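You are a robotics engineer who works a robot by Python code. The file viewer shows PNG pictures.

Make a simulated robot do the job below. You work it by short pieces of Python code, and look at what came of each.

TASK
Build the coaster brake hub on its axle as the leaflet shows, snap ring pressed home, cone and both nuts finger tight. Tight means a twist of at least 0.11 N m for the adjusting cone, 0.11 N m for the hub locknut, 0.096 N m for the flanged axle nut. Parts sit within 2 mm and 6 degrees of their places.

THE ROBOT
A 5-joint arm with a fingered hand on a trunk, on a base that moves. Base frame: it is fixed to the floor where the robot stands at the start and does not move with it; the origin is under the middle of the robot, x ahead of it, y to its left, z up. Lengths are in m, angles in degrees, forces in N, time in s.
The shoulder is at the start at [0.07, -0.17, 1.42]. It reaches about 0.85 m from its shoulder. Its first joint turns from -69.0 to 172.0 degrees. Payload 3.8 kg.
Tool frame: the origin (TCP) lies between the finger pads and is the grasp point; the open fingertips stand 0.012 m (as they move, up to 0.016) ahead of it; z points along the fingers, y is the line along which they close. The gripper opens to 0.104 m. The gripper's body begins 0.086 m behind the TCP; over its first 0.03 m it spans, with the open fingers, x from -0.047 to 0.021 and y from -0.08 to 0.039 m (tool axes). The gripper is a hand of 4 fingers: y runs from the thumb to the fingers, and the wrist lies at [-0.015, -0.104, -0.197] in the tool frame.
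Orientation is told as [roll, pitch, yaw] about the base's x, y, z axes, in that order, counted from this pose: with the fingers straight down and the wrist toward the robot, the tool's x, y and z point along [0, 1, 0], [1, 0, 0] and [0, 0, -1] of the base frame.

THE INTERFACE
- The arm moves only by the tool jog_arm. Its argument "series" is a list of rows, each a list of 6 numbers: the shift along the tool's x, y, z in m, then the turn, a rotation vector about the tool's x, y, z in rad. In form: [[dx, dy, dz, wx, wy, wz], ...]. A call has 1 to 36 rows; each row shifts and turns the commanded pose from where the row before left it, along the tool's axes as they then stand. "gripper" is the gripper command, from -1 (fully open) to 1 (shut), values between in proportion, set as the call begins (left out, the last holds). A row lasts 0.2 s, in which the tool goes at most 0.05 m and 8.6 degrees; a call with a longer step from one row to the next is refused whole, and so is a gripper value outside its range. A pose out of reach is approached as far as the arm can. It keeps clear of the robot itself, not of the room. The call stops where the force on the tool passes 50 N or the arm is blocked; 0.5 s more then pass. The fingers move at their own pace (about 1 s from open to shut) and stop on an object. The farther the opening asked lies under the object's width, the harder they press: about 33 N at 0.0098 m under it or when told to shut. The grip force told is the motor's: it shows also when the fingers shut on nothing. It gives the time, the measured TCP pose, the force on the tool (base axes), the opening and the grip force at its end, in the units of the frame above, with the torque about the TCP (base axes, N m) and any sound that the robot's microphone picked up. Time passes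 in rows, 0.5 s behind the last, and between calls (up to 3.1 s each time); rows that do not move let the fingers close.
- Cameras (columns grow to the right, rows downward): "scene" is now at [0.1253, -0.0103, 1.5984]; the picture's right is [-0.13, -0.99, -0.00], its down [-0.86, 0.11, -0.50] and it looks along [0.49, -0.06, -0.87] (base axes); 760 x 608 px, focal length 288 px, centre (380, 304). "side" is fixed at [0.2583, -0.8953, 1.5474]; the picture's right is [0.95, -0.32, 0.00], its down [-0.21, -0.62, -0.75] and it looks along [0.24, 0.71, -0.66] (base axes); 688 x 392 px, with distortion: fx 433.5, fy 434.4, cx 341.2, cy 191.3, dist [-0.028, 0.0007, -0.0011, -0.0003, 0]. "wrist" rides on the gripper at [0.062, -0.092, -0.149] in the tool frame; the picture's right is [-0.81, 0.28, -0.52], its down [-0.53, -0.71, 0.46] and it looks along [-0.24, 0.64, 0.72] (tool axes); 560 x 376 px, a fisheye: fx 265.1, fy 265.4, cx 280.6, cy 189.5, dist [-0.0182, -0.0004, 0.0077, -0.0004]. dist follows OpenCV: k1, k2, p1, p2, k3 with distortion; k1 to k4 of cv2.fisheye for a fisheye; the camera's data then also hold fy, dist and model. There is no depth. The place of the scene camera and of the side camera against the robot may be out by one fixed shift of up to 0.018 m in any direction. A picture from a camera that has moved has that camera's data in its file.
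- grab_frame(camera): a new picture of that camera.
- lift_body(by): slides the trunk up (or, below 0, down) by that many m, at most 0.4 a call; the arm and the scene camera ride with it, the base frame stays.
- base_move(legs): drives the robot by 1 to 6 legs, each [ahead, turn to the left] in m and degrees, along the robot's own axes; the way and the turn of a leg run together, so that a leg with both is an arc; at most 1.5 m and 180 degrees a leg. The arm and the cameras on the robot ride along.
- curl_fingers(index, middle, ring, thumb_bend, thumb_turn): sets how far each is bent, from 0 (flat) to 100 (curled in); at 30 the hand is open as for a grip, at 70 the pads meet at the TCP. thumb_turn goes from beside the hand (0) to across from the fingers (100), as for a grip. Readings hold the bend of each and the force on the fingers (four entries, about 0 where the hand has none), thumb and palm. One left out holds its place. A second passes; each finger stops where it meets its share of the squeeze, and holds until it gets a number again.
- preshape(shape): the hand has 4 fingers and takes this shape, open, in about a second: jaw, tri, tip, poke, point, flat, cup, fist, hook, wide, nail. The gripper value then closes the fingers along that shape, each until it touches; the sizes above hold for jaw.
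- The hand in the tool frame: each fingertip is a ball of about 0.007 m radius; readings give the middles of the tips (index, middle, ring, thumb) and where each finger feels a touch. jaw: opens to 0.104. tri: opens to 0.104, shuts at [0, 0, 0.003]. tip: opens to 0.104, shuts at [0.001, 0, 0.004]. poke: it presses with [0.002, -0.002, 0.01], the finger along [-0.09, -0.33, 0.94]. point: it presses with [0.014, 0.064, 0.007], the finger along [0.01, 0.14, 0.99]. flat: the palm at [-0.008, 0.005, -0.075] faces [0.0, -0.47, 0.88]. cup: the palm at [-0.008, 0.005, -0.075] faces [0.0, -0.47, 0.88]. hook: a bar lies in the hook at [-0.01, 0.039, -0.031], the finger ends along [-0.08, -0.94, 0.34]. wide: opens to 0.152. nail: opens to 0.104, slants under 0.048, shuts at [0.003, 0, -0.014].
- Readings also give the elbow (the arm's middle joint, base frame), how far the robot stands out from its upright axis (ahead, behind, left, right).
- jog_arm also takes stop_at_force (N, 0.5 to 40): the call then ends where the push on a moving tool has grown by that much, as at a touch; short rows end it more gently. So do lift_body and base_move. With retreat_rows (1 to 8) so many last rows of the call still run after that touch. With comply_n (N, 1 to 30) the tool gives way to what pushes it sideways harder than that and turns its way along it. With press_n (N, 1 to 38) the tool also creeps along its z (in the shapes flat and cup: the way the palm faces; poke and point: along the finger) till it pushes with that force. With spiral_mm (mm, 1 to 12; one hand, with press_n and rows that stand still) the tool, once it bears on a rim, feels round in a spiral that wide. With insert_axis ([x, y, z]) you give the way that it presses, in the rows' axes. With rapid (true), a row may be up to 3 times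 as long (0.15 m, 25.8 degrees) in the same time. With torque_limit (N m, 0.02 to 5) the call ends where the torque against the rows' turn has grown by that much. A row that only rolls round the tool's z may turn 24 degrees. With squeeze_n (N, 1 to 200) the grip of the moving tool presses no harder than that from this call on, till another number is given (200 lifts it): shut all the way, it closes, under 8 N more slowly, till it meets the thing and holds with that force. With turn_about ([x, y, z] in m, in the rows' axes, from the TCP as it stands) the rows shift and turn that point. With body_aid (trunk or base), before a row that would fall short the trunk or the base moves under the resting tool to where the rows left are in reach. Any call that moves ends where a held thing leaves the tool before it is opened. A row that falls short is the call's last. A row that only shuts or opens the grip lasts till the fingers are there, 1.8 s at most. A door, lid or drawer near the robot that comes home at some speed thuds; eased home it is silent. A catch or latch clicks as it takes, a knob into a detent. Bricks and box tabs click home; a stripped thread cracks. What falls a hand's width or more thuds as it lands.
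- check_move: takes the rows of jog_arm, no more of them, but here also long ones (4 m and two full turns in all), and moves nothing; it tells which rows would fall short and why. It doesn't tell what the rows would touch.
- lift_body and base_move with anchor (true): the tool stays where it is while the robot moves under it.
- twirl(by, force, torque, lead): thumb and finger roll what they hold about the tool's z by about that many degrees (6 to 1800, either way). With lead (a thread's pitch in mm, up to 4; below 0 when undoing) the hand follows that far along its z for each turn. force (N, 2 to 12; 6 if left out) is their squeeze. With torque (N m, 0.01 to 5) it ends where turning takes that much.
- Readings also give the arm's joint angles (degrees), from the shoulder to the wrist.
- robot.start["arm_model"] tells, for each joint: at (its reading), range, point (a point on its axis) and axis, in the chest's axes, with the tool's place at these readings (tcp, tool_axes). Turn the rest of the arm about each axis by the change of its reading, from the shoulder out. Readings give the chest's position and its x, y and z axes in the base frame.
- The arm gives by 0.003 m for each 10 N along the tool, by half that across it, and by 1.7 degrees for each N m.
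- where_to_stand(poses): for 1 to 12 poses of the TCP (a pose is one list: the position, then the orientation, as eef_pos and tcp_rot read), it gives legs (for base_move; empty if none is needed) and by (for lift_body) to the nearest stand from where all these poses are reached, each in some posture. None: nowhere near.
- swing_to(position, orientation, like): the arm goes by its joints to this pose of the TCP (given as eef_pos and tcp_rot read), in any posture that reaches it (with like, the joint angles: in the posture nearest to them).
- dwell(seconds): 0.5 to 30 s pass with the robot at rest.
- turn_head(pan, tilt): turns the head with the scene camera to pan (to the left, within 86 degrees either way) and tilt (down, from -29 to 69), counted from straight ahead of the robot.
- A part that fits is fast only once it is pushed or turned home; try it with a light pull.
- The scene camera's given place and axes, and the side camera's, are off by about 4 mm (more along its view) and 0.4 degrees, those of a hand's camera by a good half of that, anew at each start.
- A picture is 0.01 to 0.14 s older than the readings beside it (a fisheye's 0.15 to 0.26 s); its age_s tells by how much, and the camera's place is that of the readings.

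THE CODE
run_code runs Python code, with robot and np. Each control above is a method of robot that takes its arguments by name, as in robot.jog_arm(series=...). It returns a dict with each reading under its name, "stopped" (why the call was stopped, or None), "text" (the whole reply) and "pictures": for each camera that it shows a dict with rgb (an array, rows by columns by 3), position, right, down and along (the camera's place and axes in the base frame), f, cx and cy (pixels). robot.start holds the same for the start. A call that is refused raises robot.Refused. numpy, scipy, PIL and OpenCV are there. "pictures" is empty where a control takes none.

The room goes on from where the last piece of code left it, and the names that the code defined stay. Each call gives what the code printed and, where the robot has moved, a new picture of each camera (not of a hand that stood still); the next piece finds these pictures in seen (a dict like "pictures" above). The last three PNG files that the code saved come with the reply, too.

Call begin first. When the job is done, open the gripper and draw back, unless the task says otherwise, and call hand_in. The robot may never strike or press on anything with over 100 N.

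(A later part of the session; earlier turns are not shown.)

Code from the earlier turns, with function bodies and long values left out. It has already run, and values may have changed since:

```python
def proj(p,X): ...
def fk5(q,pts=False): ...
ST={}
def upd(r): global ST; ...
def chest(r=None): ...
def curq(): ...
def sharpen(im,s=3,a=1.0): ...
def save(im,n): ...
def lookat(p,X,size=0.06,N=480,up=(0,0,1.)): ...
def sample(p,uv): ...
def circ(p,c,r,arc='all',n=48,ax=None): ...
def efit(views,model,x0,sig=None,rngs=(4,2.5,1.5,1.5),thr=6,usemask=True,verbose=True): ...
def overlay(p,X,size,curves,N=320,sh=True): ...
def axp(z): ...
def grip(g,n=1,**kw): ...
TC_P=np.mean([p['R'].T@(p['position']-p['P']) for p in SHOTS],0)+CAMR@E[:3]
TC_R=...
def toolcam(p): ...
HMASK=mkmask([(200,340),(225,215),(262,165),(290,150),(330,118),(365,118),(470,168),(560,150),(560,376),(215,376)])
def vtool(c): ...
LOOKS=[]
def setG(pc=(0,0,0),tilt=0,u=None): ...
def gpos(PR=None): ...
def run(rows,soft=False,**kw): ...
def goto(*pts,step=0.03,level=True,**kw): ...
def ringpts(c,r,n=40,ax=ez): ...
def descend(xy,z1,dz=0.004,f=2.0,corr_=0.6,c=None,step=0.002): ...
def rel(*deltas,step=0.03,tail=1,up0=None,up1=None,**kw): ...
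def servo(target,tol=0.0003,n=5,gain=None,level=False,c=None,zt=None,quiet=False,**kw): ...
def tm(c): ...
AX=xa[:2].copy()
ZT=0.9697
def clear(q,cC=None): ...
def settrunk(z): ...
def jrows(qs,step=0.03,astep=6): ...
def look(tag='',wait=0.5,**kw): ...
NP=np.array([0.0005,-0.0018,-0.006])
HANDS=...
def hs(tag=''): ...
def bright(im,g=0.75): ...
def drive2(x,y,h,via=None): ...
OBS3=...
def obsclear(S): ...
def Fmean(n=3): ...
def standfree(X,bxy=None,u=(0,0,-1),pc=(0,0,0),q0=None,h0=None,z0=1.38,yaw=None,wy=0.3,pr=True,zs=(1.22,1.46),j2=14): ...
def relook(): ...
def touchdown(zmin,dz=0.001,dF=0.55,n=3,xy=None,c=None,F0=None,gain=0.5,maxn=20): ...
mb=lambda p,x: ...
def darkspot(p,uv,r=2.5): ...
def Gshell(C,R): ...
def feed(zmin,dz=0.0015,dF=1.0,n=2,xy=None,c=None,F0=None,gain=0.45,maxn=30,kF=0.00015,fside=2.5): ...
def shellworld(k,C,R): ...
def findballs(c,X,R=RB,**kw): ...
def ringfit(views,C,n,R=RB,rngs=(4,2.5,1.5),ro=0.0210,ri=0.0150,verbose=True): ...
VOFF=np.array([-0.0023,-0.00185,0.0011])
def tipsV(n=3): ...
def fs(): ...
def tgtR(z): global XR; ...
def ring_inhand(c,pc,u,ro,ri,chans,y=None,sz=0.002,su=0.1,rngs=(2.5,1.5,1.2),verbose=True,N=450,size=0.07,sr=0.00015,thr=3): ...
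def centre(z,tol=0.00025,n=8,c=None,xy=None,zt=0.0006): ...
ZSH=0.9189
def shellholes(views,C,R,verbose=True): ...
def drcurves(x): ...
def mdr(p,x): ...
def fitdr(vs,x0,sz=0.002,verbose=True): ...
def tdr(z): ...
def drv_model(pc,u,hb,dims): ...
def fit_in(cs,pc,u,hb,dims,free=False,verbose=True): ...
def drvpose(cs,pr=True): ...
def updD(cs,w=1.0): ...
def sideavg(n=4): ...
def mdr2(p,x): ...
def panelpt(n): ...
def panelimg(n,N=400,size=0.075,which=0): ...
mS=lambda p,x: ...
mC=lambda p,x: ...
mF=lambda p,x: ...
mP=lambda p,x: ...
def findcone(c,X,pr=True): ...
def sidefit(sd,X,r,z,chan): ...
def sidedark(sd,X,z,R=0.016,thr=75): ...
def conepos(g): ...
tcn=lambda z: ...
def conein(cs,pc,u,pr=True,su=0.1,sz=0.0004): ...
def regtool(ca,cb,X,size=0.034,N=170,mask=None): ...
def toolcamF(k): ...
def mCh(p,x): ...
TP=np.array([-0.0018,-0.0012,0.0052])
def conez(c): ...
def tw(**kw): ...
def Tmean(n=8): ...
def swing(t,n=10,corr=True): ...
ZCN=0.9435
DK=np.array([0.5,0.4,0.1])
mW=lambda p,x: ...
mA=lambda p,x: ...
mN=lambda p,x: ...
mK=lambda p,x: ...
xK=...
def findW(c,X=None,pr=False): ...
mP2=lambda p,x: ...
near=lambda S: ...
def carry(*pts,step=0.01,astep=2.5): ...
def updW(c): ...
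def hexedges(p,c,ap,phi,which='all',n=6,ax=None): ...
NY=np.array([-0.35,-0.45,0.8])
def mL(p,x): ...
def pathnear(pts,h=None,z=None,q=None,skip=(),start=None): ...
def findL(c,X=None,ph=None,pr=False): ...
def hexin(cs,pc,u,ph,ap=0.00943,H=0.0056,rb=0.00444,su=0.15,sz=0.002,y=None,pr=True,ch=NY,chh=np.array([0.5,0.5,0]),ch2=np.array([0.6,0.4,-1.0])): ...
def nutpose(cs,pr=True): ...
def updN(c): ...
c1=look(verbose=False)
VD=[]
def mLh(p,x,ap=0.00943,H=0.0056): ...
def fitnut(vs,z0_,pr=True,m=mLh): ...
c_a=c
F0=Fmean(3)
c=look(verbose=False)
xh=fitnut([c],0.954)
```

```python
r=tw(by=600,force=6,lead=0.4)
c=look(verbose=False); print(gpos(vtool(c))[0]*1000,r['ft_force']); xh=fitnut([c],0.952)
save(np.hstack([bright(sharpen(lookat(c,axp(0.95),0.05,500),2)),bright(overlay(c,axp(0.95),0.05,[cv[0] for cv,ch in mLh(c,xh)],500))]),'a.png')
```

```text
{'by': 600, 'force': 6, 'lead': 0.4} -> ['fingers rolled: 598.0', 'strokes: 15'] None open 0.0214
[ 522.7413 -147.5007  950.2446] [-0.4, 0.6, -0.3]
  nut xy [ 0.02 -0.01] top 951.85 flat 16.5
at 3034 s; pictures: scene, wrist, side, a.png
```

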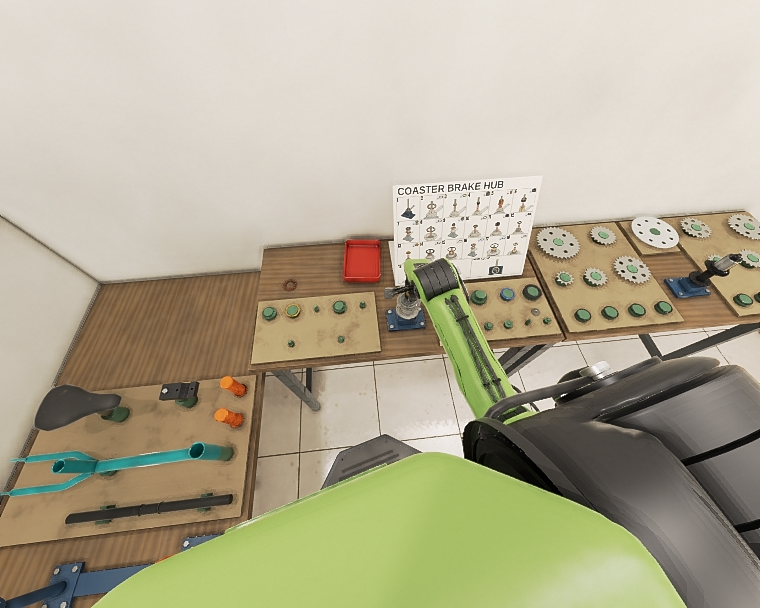

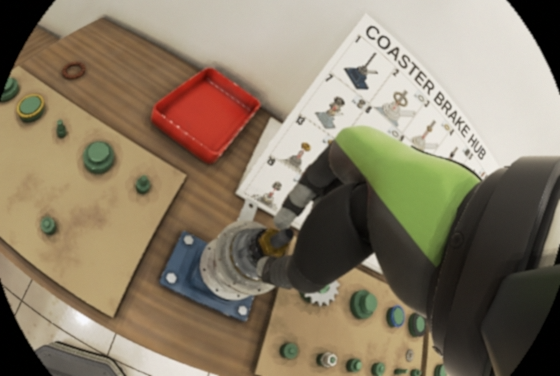

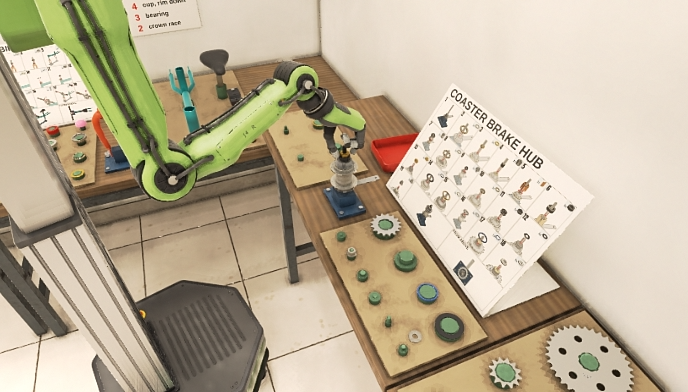

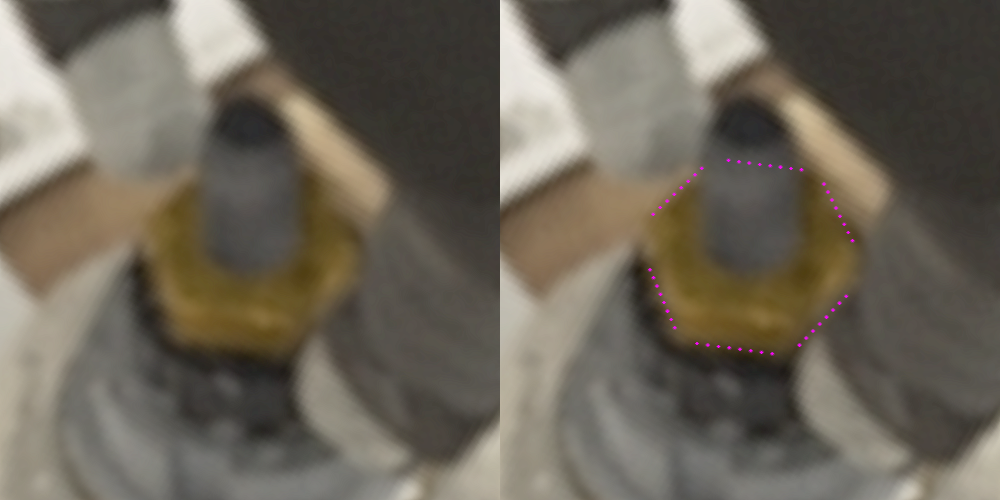

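```python
c=centre(0.9496,n=4,tol=0.0005,zt=0.0003,c=c); print(Fmean(2)-F0)
for i in range(3):
    r=tw(by=200,force=7)
    c=look(verbose=False); print(gpos(vtool(c))[0]*1000,r['ft_force']); xh=fitnut([c],0.951)
    if r['stopped']: break
save(np.hstack([bright(sharpen(lookat(c,axp(0.95),0.05,500),2)),bright(overlay(c,axp(0.95),0.05,[cv[0] for cv,ch in mLh(c,xh)],500))]),'a.png')
```

```text
centred in 4 err [ 0.57 -0.04  0.06] tilt [ 0.14 -0.06] F [-0.4, 0.8, -0.1] ff 0.1 0.0
[-0.0367 -0.0417  0.0067]
{'by': 200, 'force': 7} -> ['fingers rolled: 200.0', 'strokes: 7'] None open 0.024
[ 522.3332 -147.4651  949.1239] [0.5, -1.0, -0.9]
  nut xy [0.08 0.07] top 951.87 flat 16.2
{'by': 200, 'force': 7} -> ['fingers rolled: 198.0', 'strokes: 6'] None open 0.0228
[ 522.3418 -147.4546  949.1082] [-1.2, -1.0, 0.3]
  nut xy [0.1  0.23] top 952.01 flat 16.0
{'by': 200, 'force': 7} -> ['fingers rolled: 201.0', 'strokes: 7'] None open 0.0244
[ 522.3001 -147.3102  949.0447] [-0.4, 0.1, 1.2]
  nut xy [0.1  0.27] top 951.97 flat 15.9
at 3089 s; pictures: scene, wrist, side, a.png
```

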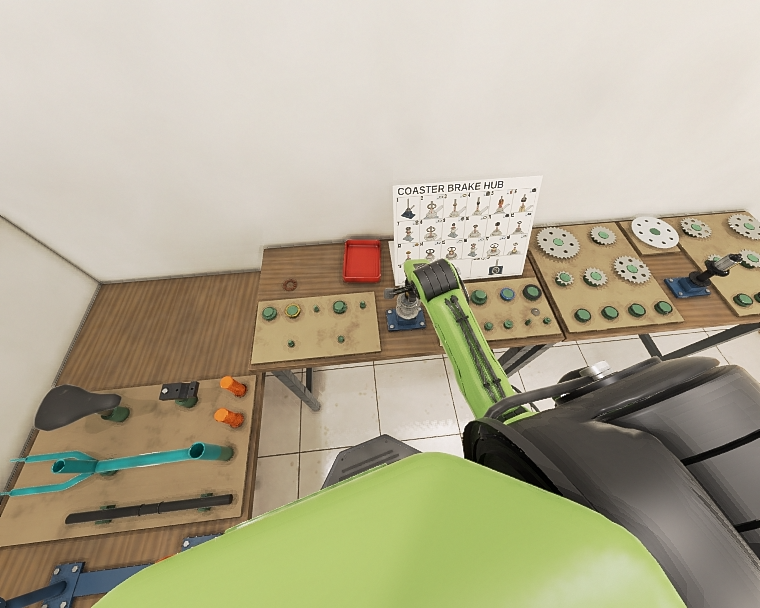

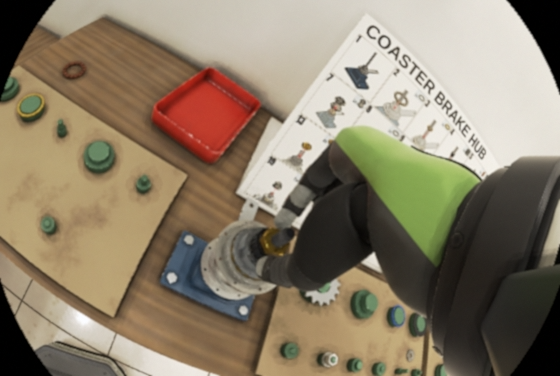

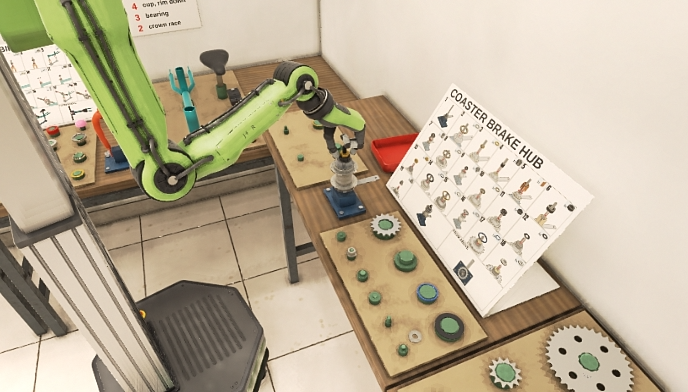

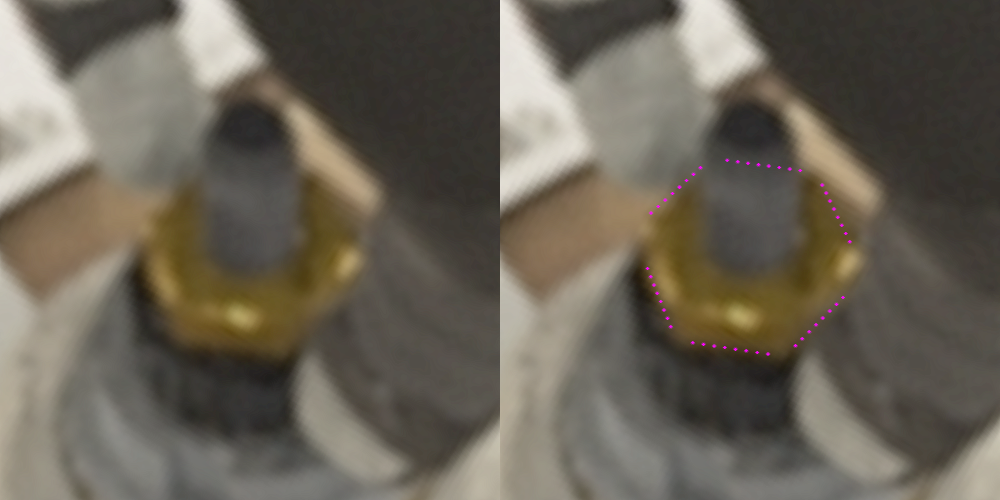

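```python
grip(0.42,4,squeeze_n=16); setG(TP,0)
c=centre(0.9497,n=6,tol=0.0003,zt=0.0003); T0,F0,_=Tmean(20); print('zero',T0,F0); fitnut([c],0.952)
grip(1.0,8,squeeze_n=16); hs(); T,F,_=Tmean(8); print('T',np.round(T-T0,3),'F',np.round(F-F0,2))
for t in (1.5,3,4.5,6,7.5,9,10.5):
    tz=swing(t); c=look(wait=0,verbose=False); fitnut([c],0.952)
    if tz>0.15: break
save(bright(sharpen(lookat(c,axp(0.95),0.05,500),2)),'a.png')
```

```text
centred in 6 err [ 0.08  0.67 -0.05] tilt [0.09 0.01] F [-0.5, -0.3, -0.6] ff 0.0 0.0
zero [ 0.001 -0.001 -0.004] [ 0.065  -0.075   0.0335]
  nut xy [-0.    0.01] top 951.87 flat 15.6
 open 0.0136 ff 16.4 15.1 touch [[0.0, 11.4, 4.0], [0.1, -8.4, 2.8]] q [ -1.  13. 112. -76.  21.]
T [-0.006 -0.034  0.104] F [ 1.22 -0.44 -0.06]
tilt 1.5 yaw -2.3 Tz 0.114 T [ 0.008 -0.027] F [ 2.2 -2.  -0.2] ff 16.5 0.0 14.7 tips [[0.6, 13.5, 3.5], [0.5, -14.1, 3.3]] touch [[0.2, 11.7, 4.2], [2.7, -9.8, 3.3]]
  nut xy [0.08 0.14] top 951.66 flat 8.4
tilt 3 yaw -4.5 Tz 0.113 T [-0.01  -0.025] F [ 0.2 -2.3  0.2] ff 15.4 0.0 15.5 tips [[0.6, 13.5, 3.5], [1.1, -15.5, 2.7]] touch [[-0.4, 9.8, 5.1], [2.2, -9.4, 3.0]]
  nut xy [0.12 0.19] top 951.96 flat 12.8
tilt 4.5 yaw -6.6 Tz 0.140 T [-0.012 -0.018] F [ 0.7 -1.6 -0. ] ff 15.9 0.0 15.4 tips [[0.6, 13.5, 3.5], [0.7, -15.3, 2.7]] touch [[-0.3, 10.1, 3.6], [3.2, -9.4, 2.9]]
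  nut xy [0.1  0.17] top 951.91 flat 7.2
tilt 6 yaw -8.9 Tz 0.128 T [ 0.009 -0.031] F [0.1 0.9 0. ] ff 16.2 0.0 15.9 tips [[0.6, 13.5, 3.5], [0.7, -15.3, 2.7]] touch [[0.1, 9.6, 3.5], [2.6, -9.4, 3.1]]
  nut xy [0.15 0.33] top 951.6 flat 5.6
tilt 7.5 yaw -10.7 Tz 0.172 T [-0.004 -0.025] F [ 0.4  0.8 -0. ] ff 16.5 0.0 16.0 tips [[0.6, 13.5, 3.5], [0.7, -15.3, 2.7]] touch [[0.1, 9.8, 4.2], [2.6, -9.6, 3.3]]
  nut xy [0.1  0.17] top 951.79 flat 5.4
at 3154 s; pictures: scene, wrist, side, a.png
```

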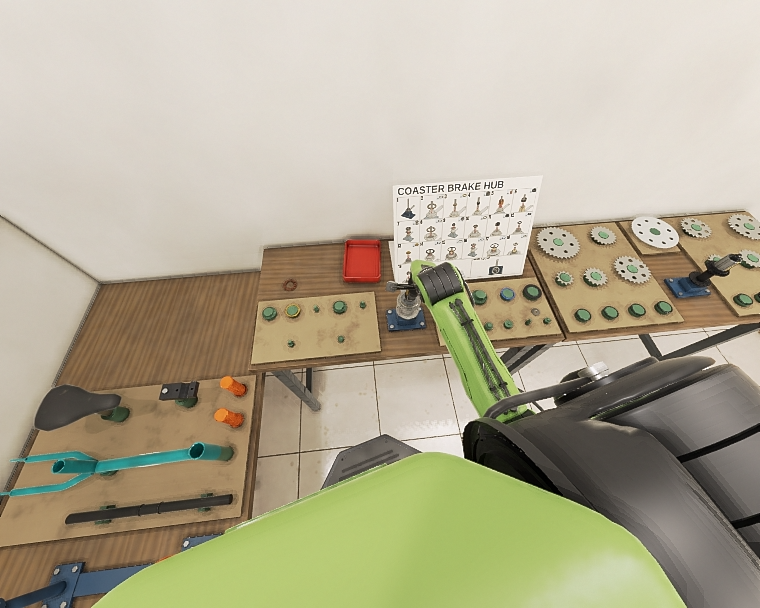

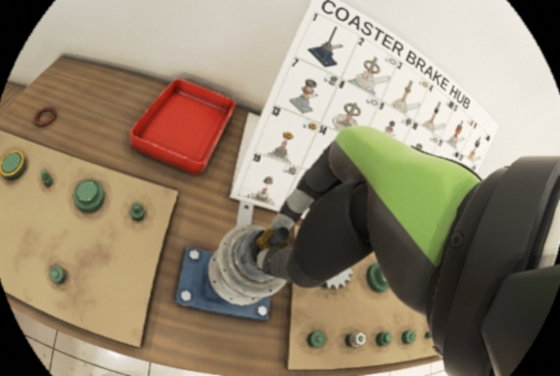

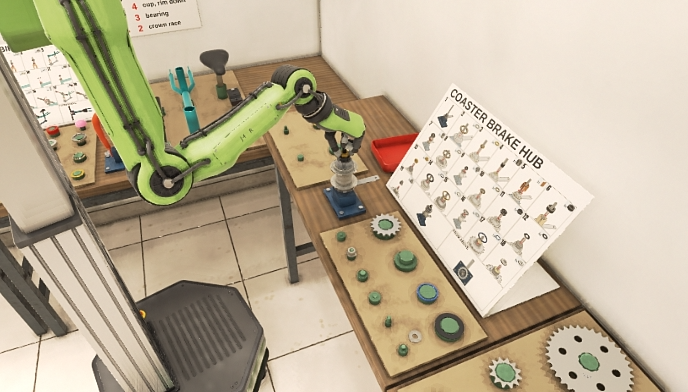

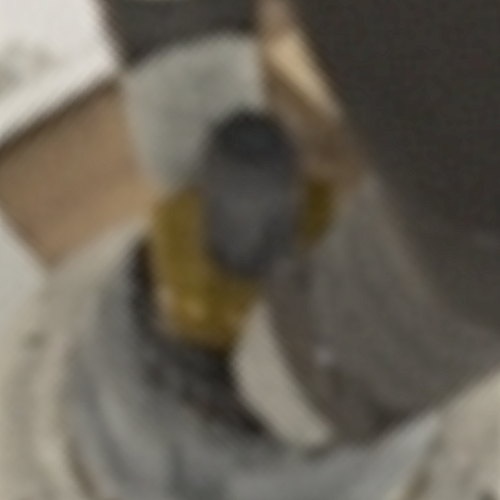

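```python
swing(8.3,n=16)
grip(0.35,6); hs(); c=look(verbose=False); fitnut([c],0.952)
rel((0,0,0.04),step=0.008,stop_at_force=3,soft=True); setG(TP,0); carry(axp(0.995),astep=3)
VD=[]
for d in [(0.50,-0.20,0.98),(0.51,-0.215,0.94),(0.535,-0.22,0.905)]:
    goto(d,step=0.015); VD.append(look())
xh=fitnut(VD,0.952)
save(np.hstack([bright(overlay(k,axp(0.945),0.05,[cv[0] for cv,ch in mLh(k,xh)],500)) for k in VD]),'a.png')
```

```text
tilt 8.3 yaw -11.9 Tz 0.168 T [-0.007 -0.016] F [0.7 0.5 0. ] ff 16.8 0.0 16.1 tips [[0.6, 13.5, 3.5], [0.7, -15.3, 2.7]] touch [[-0.1, 9.4, 4.1], [2.2, -9.7, 3.0]]
 open 0.032 ff 0.0 0.0 touch [None, None] q [ -3.  14. 112. -74.  37.]
  nut xy [-0.03  0.21] top 951.82 flat 7.1
 loc n=119+0 med=0.33 w=[ 0.9 -0.5 -0.   0.6  0.1  0.3] sdTCP=[0.13 0.14 0.16]
 loc n=136+46 med=0.42 w=[ 0.8  0.2  0.7 -1.4  0.4 -0.3] sdTCP=[0.08 0.09 0.14]
 loc n=125+54 med=0.45 w=[ 0.4 -0.7  1.3  0.6  3.9  1.3] sdTCP=[0.06 0.08 0.13]
  nut xy [0.13 0.01] top 952.31 flat 5.0
at 3176 s; pictures: scene, wrist, side, a.png
```

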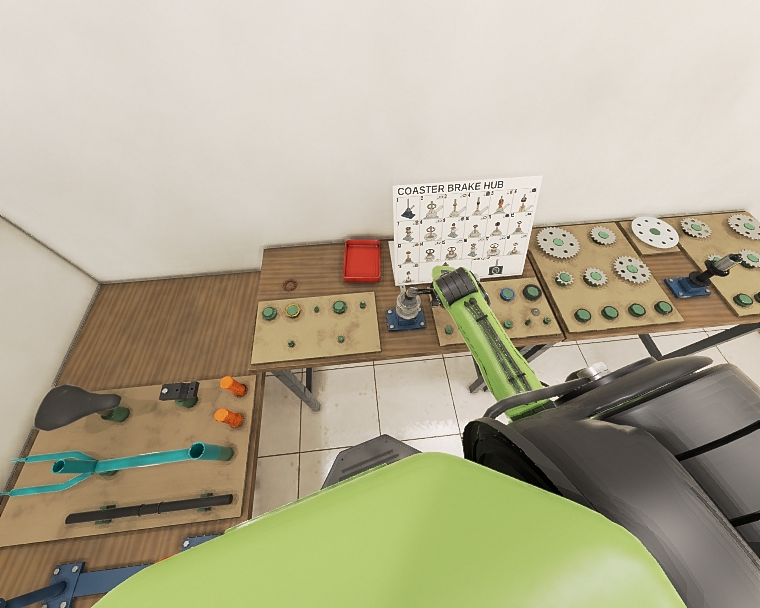

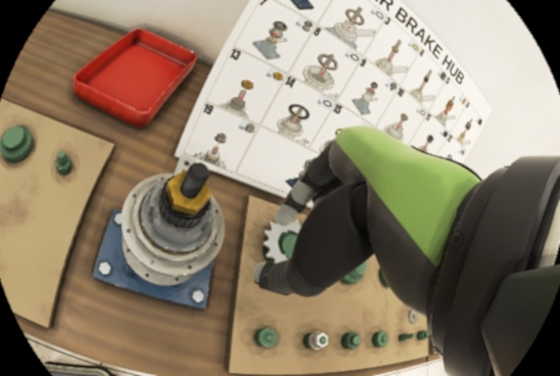

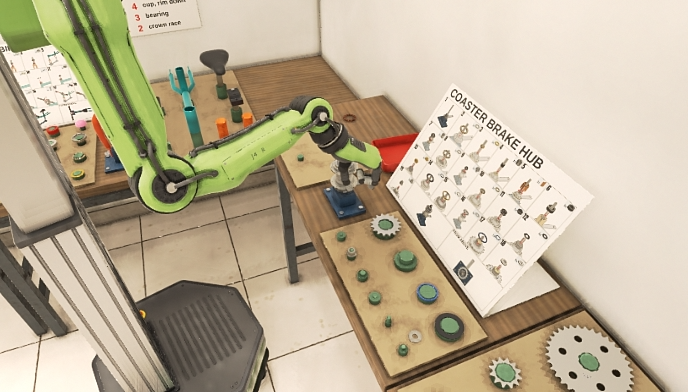

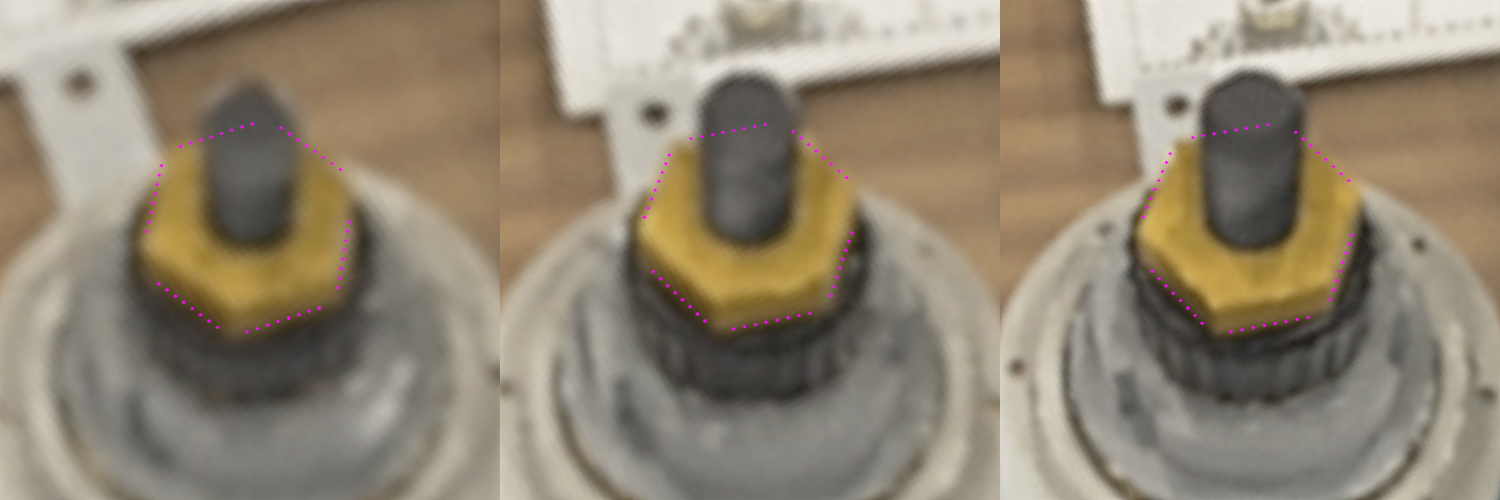

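```python
def viewsearch(X,maxel=15,n=1500,seed=0,dmax=0.16):
    rng=np.random.default_rng(seed); out=[]; cC=chest(); k0=LOOKS[-1]
    for i in range(n):
        q=np.array([rng.uniform(-25,15),rng.uniform(8,35),rng.uniform(80,135),rng.uniform(-80,-20),rng.uniform(0,70)])
        P,R=fk5(q); P=cC[0]+cC[1]@P; R=cC[1]@R; cam=P+R@TC_P; d=X-cam; L=np.linalg.norm(d); el=np.degrees(np.arcsin(-d[2]/L))
        if L>dmax or L<0.07 or abs(el)>maxel: continue
        t=toolcam(k0); Xt=R.T@(X-P)
        if (Xt-TC_P)@TC_R[:,2]<0.02: continue
        uv=proj(t,Xt[None])[0]
        if not(60<uv[0]<330 and 45<uv[1]<330) or HMASK[int(uv[1]),int(uv[0])]==0: continue
        S=np.c_[P+HANDS[:,:3]@R.T,HANDS[:,3]]; m=min(obsclear(S).values()); m2=min(v for k,v in clear(q).items())
        if m<0.03 or m2<0.025: continue
        out.append((L,el,q,uv,P,m,m2))
    return sorted(out,key=lambda o:o[0]+abs(o[1])*0.002)
O=viewsearch(axp(0.946),n=40000,maxel=18)
for o in O[:6]: print(round(o[0],3),round(o[1]),np.round(o[2]),np.round(o[3]),np.round(o[4],3),round(o[5],3),round(o[6],3))
print(curq())
```

```text
0.093 13 [ -5.  23.  84. -21.  13.] [187.  47.] [ 0.601 -0.24   0.882] 0.042 0.032
0.114 17 [ -9.  22.  92. -32.  17.] [231.  63.] [ 0.559 -0.235  0.872] 0.042 0.028
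0.122 14 [-10.  23.  93. -30.  13.] [246.  68.] [ 0.558 -0.232  0.877] 0.04 0.032
0.127 14 [-11.  25.  92. -26.  20.] [210.  53.] [ 0.558 -0.247  0.878] 0.05 0.031
0.13 14 [-12.  23.  92. -24.  23.] [235.  83.] [ 0.55  -0.224  0.876] 0.039 0.028
0.126 18 [-10.  26.  93. -29.  11.] [195.  50.] [ 0.573 -0.256  0.897] 0.061 0.05
[ -3.2  20.7 102.3 -67.7  35.9]
at 3176 s; pictures: none, as the robot has not moved
```

```python
def jclear(qa,qb,n=15):
    cC=chest(); D={}
    for t in np.linspace(0,1,n):
        q=qa+(qb-qa)*t; P,R=fk5(q); P=cC[0]+cC[1]@P; R=cC[1]@R; S=np.c_[P+HANDS[:,:3]@R.T,HANDS[:,3]]
        for k,v in list(obsclear(S).items())+[('arm-'+k,v) for k,v in clear(q).items()]: D[k]=min(D.get(k,1),v)
    return D
OBS3['stand'].append((AX[0],AX[1],0.011,0.8,0.9525))
goto((0.53,-0.25,0.915),step=0.015); q_back=curq(); qv=O[3][2]
D=jclear(q_back,qv); print({k:round(float(v),3) for k,v in D.items() if v<0.04})
assert min(D.values())>0.02
run(jrows([qv],0.015,4)+[[0]*6]); cl=look(); cl2=look(verbose=False); k=dict(cl); k['rgb']=(np.asarray(cl['rgb'],float)+np.asarray(cl2['rgb'],float))/2
save(np.hstack([bright(sharpen(lookat(k,axp(0.94),0.07,750),2)),bright(overlay(k,axp(0.94),0.07,[ringpts(axp(z),r) for z,r in ((ZCN,0.0127),(0.935,0.0172),(ZSH,0.025),(0.9519,0.0109))],750))]),'a.png')
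```

```text
{'arm-table': 0.031}
 loc n=78+46 med=0.57 w=[-0.6  0.6  0.  -0.2  2.6  1.5] sdTCP=[0.08 0.06 0.14]
at 3181 s; pictures: scene, wrist, side, a.png
```

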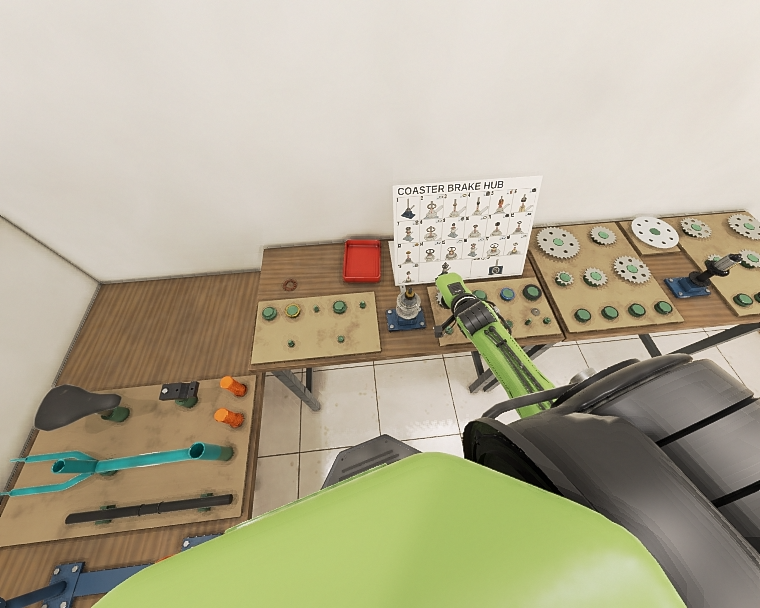

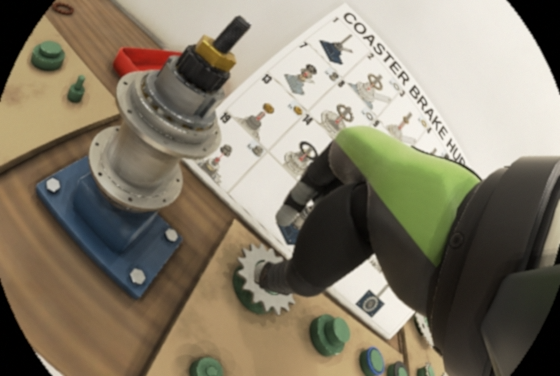

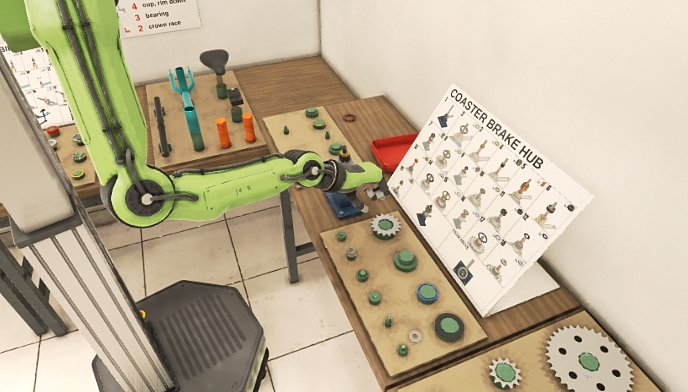

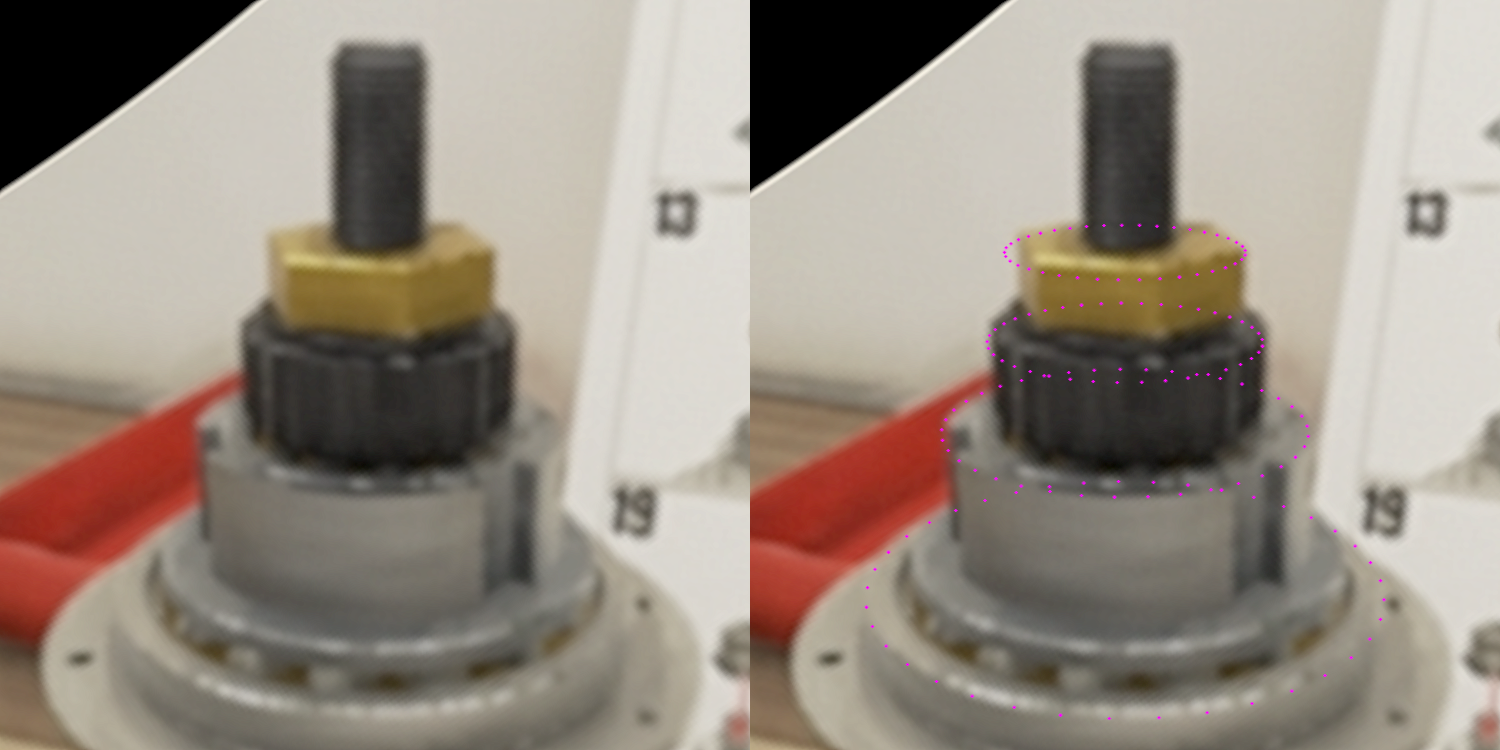

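```python
c_low1=k; QV=qv.copy()
run(jrows([q_back],0.015,4)+[[0]*6]); goto((0.49,-0.25,1.0),step=0.025)
for bxy in ((0.05,-0.22),(0.04,-0.30)):
    print(bxy)
    for nm,X in dict(axle=axp(0.93),cap=(0.588,-0.548,0.822),spacer=(0.559,0.187,0.824),spr=(0.574,-0.279,0.824),snap=(0.584,-0.468,0.823),axw=(0.523,-0.5407,0.81),flnut=(0.477,-0.326,0.828)).items():
        print(nm,end=' '); standfree(np.array(X),bxy=bxy,pc=NP,z0=1.38)
```

```text
(0.05, -0.22)
axle [ 0.523 -0.148  0.93 ] cost 1.4 q [-13.  14. 112. -64.  23.] h 39.3 z 1.436 yaw 24.0 cond 3.3 {'axle': 0.001}
cap [ 0.588 -0.548  0.822] cost 2.2 q [  5.  24.  82. -59.  42.] h 6.2 z 1.356 yaw -31.7 cond 4.2 {}
spacer [0.559 0.187 0.824] cost 2.4 q [  8.  25.  80. -60.  45.] h 77.3 z 1.349 yaw 35.0 cond 4.4 {}
spr [ 0.574 -0.279  0.824] cost 1.6 q [ -6.  15.  95. -54.  25.] h 24.9 z 1.38 yaw 6.3 cond 3.6 {}
snap [ 0.584 -0.468  0.823] cost 1.9 q [  1.  20.  88. -57.  35.] h 10.1 z 1.368 yaw -19.4 cond 3.9 {}
axw [ 0.523 -0.541  0.81 ] cost 1.9 q [ -3.  20.  88. -54.  35.] h 1.8 z 1.369 yaw -26.6 cond 3.9 {}
flnut [ 0.477 -0.326  0.828] cost 1.4 q [-21.  14. 108. -51.  22.] h 19.8 z 1.385 yaw 7.0 cond 3.3 {}
(0.04, -0.3)
axle [ 0.523 -0.148  0.93 ] cost 1.4 q [ -7.  14. 113. -71.  23.] h 46.7 z 1.407 yaw 29.5 cond 3.3 {'axle': 0.001}
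cap [ 0.588 -0.548  0.822] cost 2.0 q [  2.  21.  86. -57.  38.] h 11.6 z 1.364 yaw -20.6 cond 4.0 {}
spacer [0.559 0.187 0.824] cost 3.3 q [ 15.  31.  70. -65.  55.] h 86.3 z 1.322 yaw 28.1 cond 5.1 {}
spr [ 0.574 -0.279  0.824] cost 1.6 q [ -5.  15.  94. -55.  26.] h 34.0 z 1.379 yaw 14.3 cond 3.6 {}
snap [ 0.584 -0.468  0.823] cost 1.8 q [ -2.  19.  90. -56.  32.] h 16.8 z 1.372 yaw -9.2 cond 3.8 {'leaf': 0.039}
axw [ 0.523 -0.541  0.81 ] cost 1.7 q [ -6.  18.  92. -53.  30.] h 7.7 z 1.375 yaw -15.1 cond 3.7 {}
flnut [ 0.477 -0.326  0.828] cost 1.4 q [-21.  14. 108. -51.  22.] h 30.5 z 1.386 yaw 17.9 cond 3.3 {}
at 3185 s; pictures: scene, wrist, side
```

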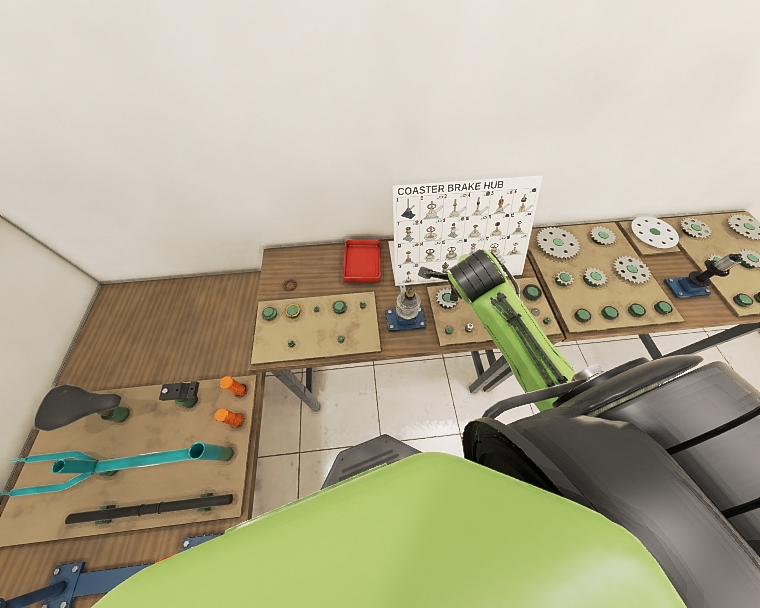

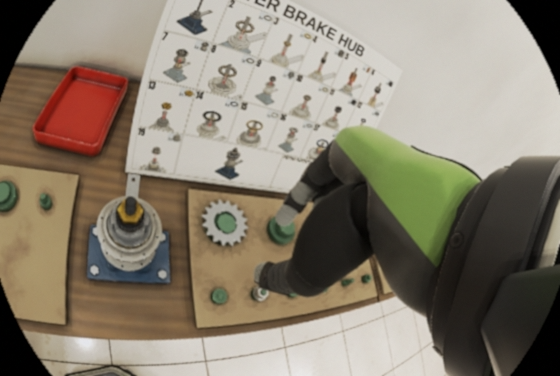

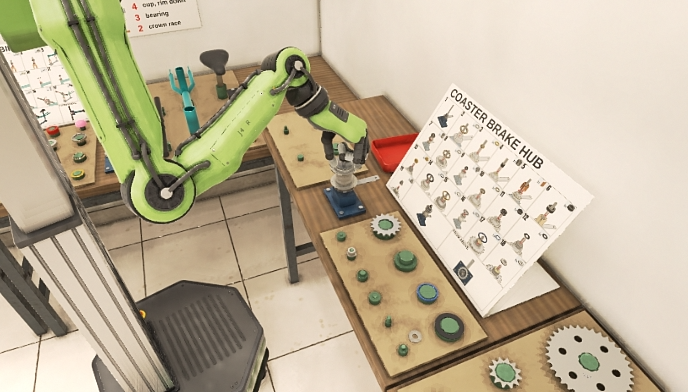

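```python
upd(robot.preshape(shape='nail'))
for g in (0.16,0.1,0.06,0.02,-0.02,-0.06,-0.1,-0.16,-0.22,-0.3):
    grip(g,4,squeeze_n=12); T=tipsV(3); print(g,ST['opening'],np.round(T[[0,3]]*1000,1).tolist(),ST['bend'])
for g in (-0.1,-0.04,0.02,0.08):
    grip(g,4,squeeze_n=12); T=tipsV(3); print(g,ST['opening'],np.round(T[[0,3]]*1000,1).tolist(),ST['bend'])
upd(robot.preshape(shape='tri'))
for g in (-0.55,-0.33,-0.2,-0.1,0.0,0.1,0.2):
    grip(g,4,squeeze_n=12); T=tipsV(3); print('tri',g,ST['opening'],np.round(T[[0,1,3]]*1000,1).tolist())
```

```text
0.16 0.043 [[-1.4, 27.2, -12.5], [-1.5, -30.8, -13.9]] [62.0, 93.0, 95.0, 41.0, 100.0]
0.1 0.0469 [[-1.4, 29.6, -13.4], [-1.4, -32.6, -13.1]] [60.0, 93.0, 95.0, 39.0, 100.0]
0.06 0.0492 [[-1.6, 30.4, -12.1], [-2.0, -33.6, -12.5]] [59.0, 93.0, 95.0, 38.0, 100.0]
0.02 0.0506 [[-2.3, 30.6, -11.5], [-1.6, -34.8, -10.9]] [57.0, 93.0, 95.0, 38.0, 100.0]
-0.02 0.0532 [[-2.3, 31.7, -9.0], [-1.6, -36.0, -9.3]] [55.0, 93.0, 95.0, 38.0, 100.0]
-0.06 0.0541 [[-2.0, 33.4, -8.0], [-1.7, -36.1, -9.0]] [54.0, 93.0, 95.0, 38.0, 100.0]
-0.1 0.0568 [[-2.2, 34.4, -6.1], [-1.1, -38.4, -6.7]] [52.0, 93.0, 95.0, 38.0, 100.0]
-0.16 0.0601 [[-2.4, 35.2, -3.8], [-2.4, -39.6, -5.0]] [50.0, 93.0, 95.0, 38.0, 100.0]
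-0.22 0.0635 [[-2.2, 37.4, -0.7], [-3.0, -41.8, -1.8]] [48.0, 93.0, 95.0, 39.0, 100.0]
-0.3 0.0666 [[-2.9, 39.0, 2.1], [-3.6, -43.9, 1.3]] [45.0, 93.0, 95.0, 40.0, 100.0]
-0.1 0.0569 [[-2.8, 34.4, -5.0], [-2.2, -39.3, -6.8]] [52.0, 93.0, 95.0, 38.0, 100.0]
-0.04 0.0545 [[-2.2, 32.1, -7.5], [-2.9, -36.8, -9.6]] [55.0, 93.0, 95.0, 38.0, 100.0]
0.02 0.0506 [[-1.7, 30.7, -11.0], [-0.6, -35.4, -11.7]] [57.0, 93.0, 95.0, 38.0, 100.0]
0.08 0.0481 [[-1.0, 28.6, -13.7], [-1.2, -33.0, -12.8]] [60.0, 93.0, 95.0, 39.0, 100.0]
tri -0.55 0.0813 [[6.9, 44.8, 5.0], [-11.5, 45.0, 4.7], [-2.1, -50.6, 3.9]]
tri -0.33 0.0694 [[7.1, 39.8, 5.3], [-11.5, 39.8, 5.5], [-2.4, -44.0, 4.2]]
tri -0.2 0.0625 [[7.3, 35.2, 4.9], [-11.6, 36.2, 5.8], [-2.6, -40.7, 4.7]]
tri -0.1 0.0571 [[6.4, 33.1, 5.2], [-11.0, 33.2, 5.1], [-3.1, -38.8, 4.2]]
tri 0.0 0.0515 [[6.2, 31.7, 5.2], [-11.3, 31.4, 5.2], [-2.4, -35.8, 4.0]]
tri 0.1 0.047 [[6.7, 27.6, 5.0], [-11.9, 29.2, 4.6], [-2.0, -32.7, 5.0]]
tri 0.2 0.0419 [[6.8, 25.8, 5.4], [-11.4, 25.6, 5.3], [-2.5, -30.4, 4.5]]
at 3244 s; pictures: scene, wrist, side
```

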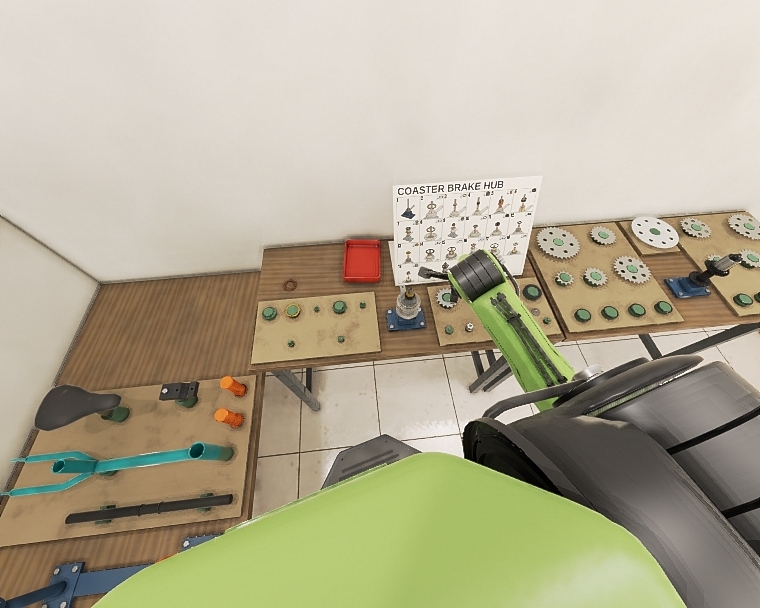

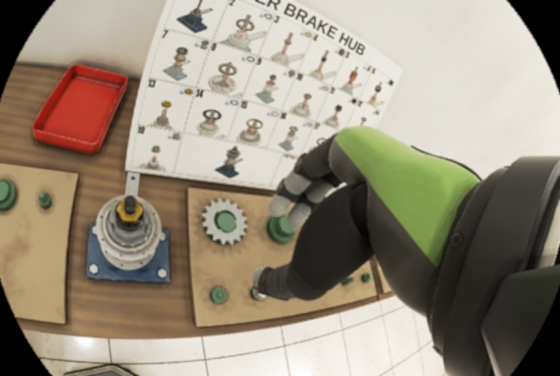

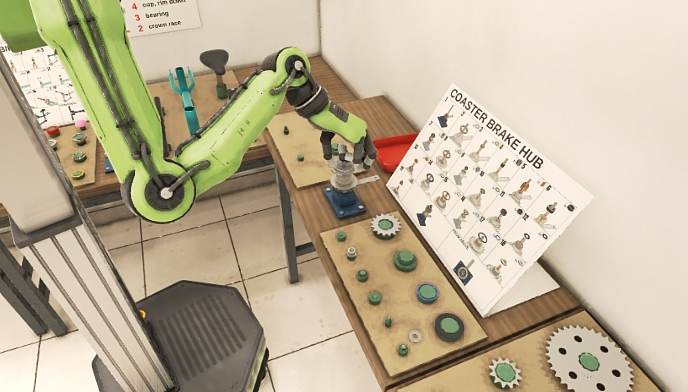

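```python
UT=np.array([0,0.017,-1.]); TRI=np.array([-0.0025,-0.0020,0.0048]); setG(TRI,u=UT)
goto((0.45,-0.24,1.04),step=0.025)
drive2(0.04,-0.26,10); settrunk(1.38); c=relook(); print(gpos(),curq())
```

```text
base [ 0.044 -0.263 12.07 ] travel heading 101 clear 0.079 None
 loc n=108+0 med=0.23 w=[-0.   0.4 -0.2  0.7 -1.4  0.8] sdTCP=[0.26 0.33 0.35]
(array([ 0.4769, -0.4877,  1.0059]), array([ 0.0035, -0.    ,  1.    ])) [ -10.3   30.7  136.4 -100.6   55. ]
at 3256 s; pictures: scene, wrist, side
```

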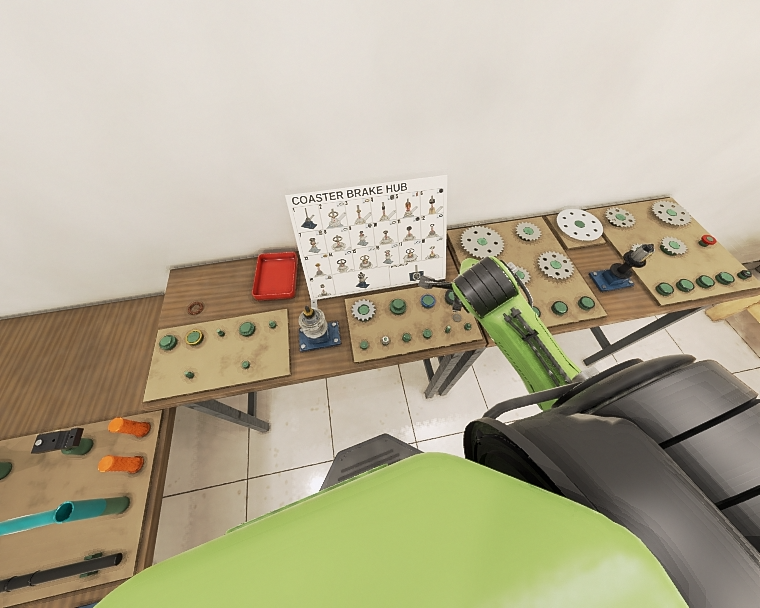

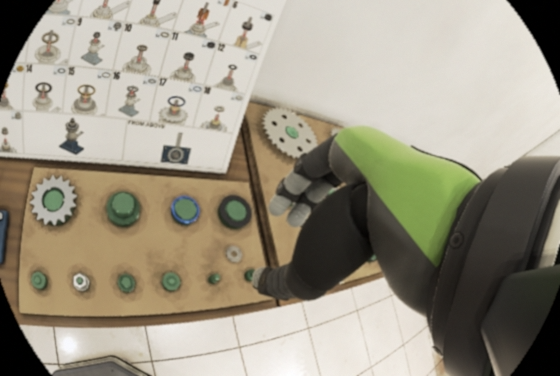

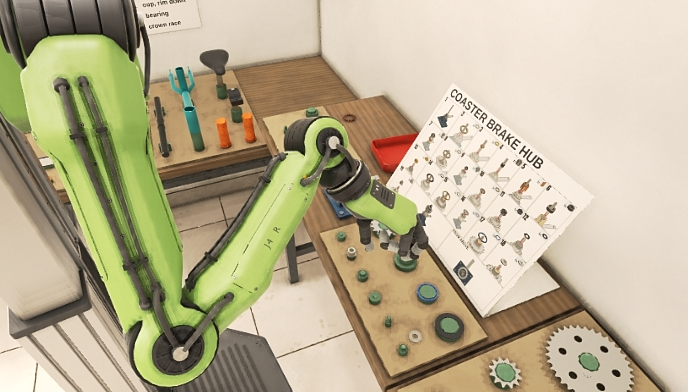

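```python
def viewsearch2(X,maxel=30,n=30000,seed=0,dmax=0.2,rg=((-30,25),(8,40),(60,135),(-70,0),(-10,70))):
    rng=np.random.default_rng(seed); out=[]; cC=chest(); k0=LOOKS[-1]; t=toolcam(k0)
    for i in range(n):
        q=np.array([rng.uniform(*r) for r in rg])
        P,R=fk5(q); P=cC[0]+cC[1]@P; R=cC[1]@R; cam=P+R@TC_P; d=X-cam; L=np.linalg.norm(d); el=np.degrees(np.arcsin(-d[2]/L))
        if L>dmax or L<0.07 or abs(el)>maxel: continue
        Xt=R.T@(X-P)
        if (Xt-TC_P)@TC_R[:,2]<0.02: continue
        uv=proj(t,Xt[None])[0]
        if not(50<uv[0]<500 and 45<uv[1]<330) or any(HMASK[int(uv[1])+a,int(uv[0])+b]==0 for a in(-25,25) for b in(-25,25)): continue
        S=np.c_[P+HANDS[:,:3]@R.T,HANDS[:,3]]; m=min(obsclear(S).values()); m2=min(v for k,v in clear(q).items())
        if m<0.025 or m2<0.022: continue
        out.append((L,el,q,uv,P,m,m2))
    return sorted(out,key=lambda o:o[0]+abs(o[1])*0.004)
XK=np.array([xK[0],xK[1],0.8225])
O=viewsearch2(XK,maxel=36,n=50000)
for o in O[:6]: print(round(o[0],3),round(o[1]),np.round(o[2]),np.round(o[3]),np.round(o[4],3),round(o[5],3),round(o[6],3))
```

```text
0.171 32 [-10.  38.  78.  -5.  -5.] [163. 129.] [ 0.622 -0.633  0.874] 0.066 0.027
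0.195 31 [-15.  39.  85. -17.  -6.] [204. 119.] [ 0.589 -0.636  0.866] 0.06 0.026
0.199 33 [-14.  38.  89. -24.  -9.] [211. 124.] [ 0.584 -0.63   0.869] 0.057 0.032
0.198 35 [-16.  37.  88.  -9.   5.] [180. 221.] [ 0.598 -0.583  0.884] 0.056 0.034
at 3256 s; pictures: none, as the robot has not moved
```

```python
grip(0.36,4,squeeze_n=10)
pathnear([(0.57,-0.54,0.90),np.r_[XK[:2],0.85],XK],skip=('pegK',))
goto((0.57,-0.54,0.90),step=0.025); goto(np.r_[XK[:2],0.85],step=0.015); c=look()
def findK(c,pr=False):
    m=lambda p,x:[(circ(p,np.r_[x[:2],0.8232],x[2],(60,300)),DK),(circ(p,np.r_[x[2+1:5],0.8244],0.01606,'all'),np.array([0,-1.,0]))]
    return efit([tm(c)],m,[XK[0],XK[1],0.0267,XK[0],XK[1]],sig=[.002,.002,.0002,.002,.002],rngs=(2.5,1.5,1.2),thr=2,verbose=pr)
x=findK(c,True); XK[:2]=x[:2]; c_a=c
c=servo(np.r_[XK[:2],0.834],tol=0.0005,level=True,n=3); F0=Fmean(4)
c=touchdown(0.826,dz=0.0006,dF=0.6,n=2,xy=XK[:2],F0=F0,c=c); 
Pv,Rv=vtool(c); T=tipsV(4); print('ball centres z',np.round((Pv+T@Rv.T)[[0,1,3],2]*1000,2)); print([None if t is None else np.round((Pv+Rv@(np.array(t)+VOFF))*1000,1) for t in ST.get('touch',[])],ST['finger forces'])
save(np.hstack([bright(sharpen(lookat(k,XK,0.08,550),2)) for k in (c_a,c)]),'a.png')
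```

```text
[ 0.57 -0.54  0.9 ] q [ -3.  29. 103. -74.  52.] yaw -32 cond 4.6 err 0.0 {}
[ 0.588 -0.548  0.85 ] q [ -0.  27.  90. -61.  47.] yaw -28 cond 4.0 err 0.0 {}
[ 0.588 -0.548  0.822] q [ -0.  25.  84. -55.  44.] yaw -25 cond 4.2 err 0.0 {}
 loc n=26+0 med=0.23 w=[-0.7  0.4  0.5  0.7 -0.3  0.9] sdTCP=[0.34 0.2  0.3 ]
  fit [ 588.09 -548.08   26.74  587.86 -548.1 ] sd [0.2  0.12 0.14 0.11 0.1 ] n 54/80 med 0.16px
  servo 0: err mm [  0.01  -1.81 -18.31] tilt deg [-0.45 -0.19] n 26 F [-0.4, -1.0, -0.3] 
  servo 1: err mm [-0.47 -0.1  -1.3 ] tilt deg [0.21 0.15] n 22 F [0.2, -0.3, 0.2] 
  servo 2: err mm [ 0.22 -0.68 -0.23] tilt deg [0.23 0.06] n 22 F [0.4, -0.1, -0.1] 
  servo 3: err mm [ 0.04 -0.29 -0.07] tilt deg [0.21 0.07] n 22 F [0.2, 0.1, 0.7] 
F0 [-0.14  0.06  0.12]
  z 832.92 xy err [-0.4   0.19] dF [ 0.16 -0.05 -0.34] ff [0.0, 0.0, 0.0, 0.0, 0.0, 0.1] 0.0315
  z 832.81 xy err [-0.38 -0.73] dF [-0.1   0.03 -0.06] ff [0.0, 0.1, 0.0, 0.0, 0.0, 0.0] 0.0315
  z 831.64 xy err [ 0.61 -0.12] dF [ 0.08 -0.18  0.01] ff [0.0, 0.1, 0.0, 0.0, 0.0, 0.0] 0.0315
  z 831.18 xy err [0.44 0.24] dF [ 0.56 -0.02  1.01] ff [0.6, 0.1, 0.0, 0.0, 0.5, 0.1] 0.034
ball centres z [831.24 830.95 831.79]
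[None, array([ 602.3, -568.7,  823.3]), None, None] [0.1, 0.8, 0.0, 0.1, 0.2, 0.0]
at 3275 s; pictures: scene, wrist, side, a.png
```

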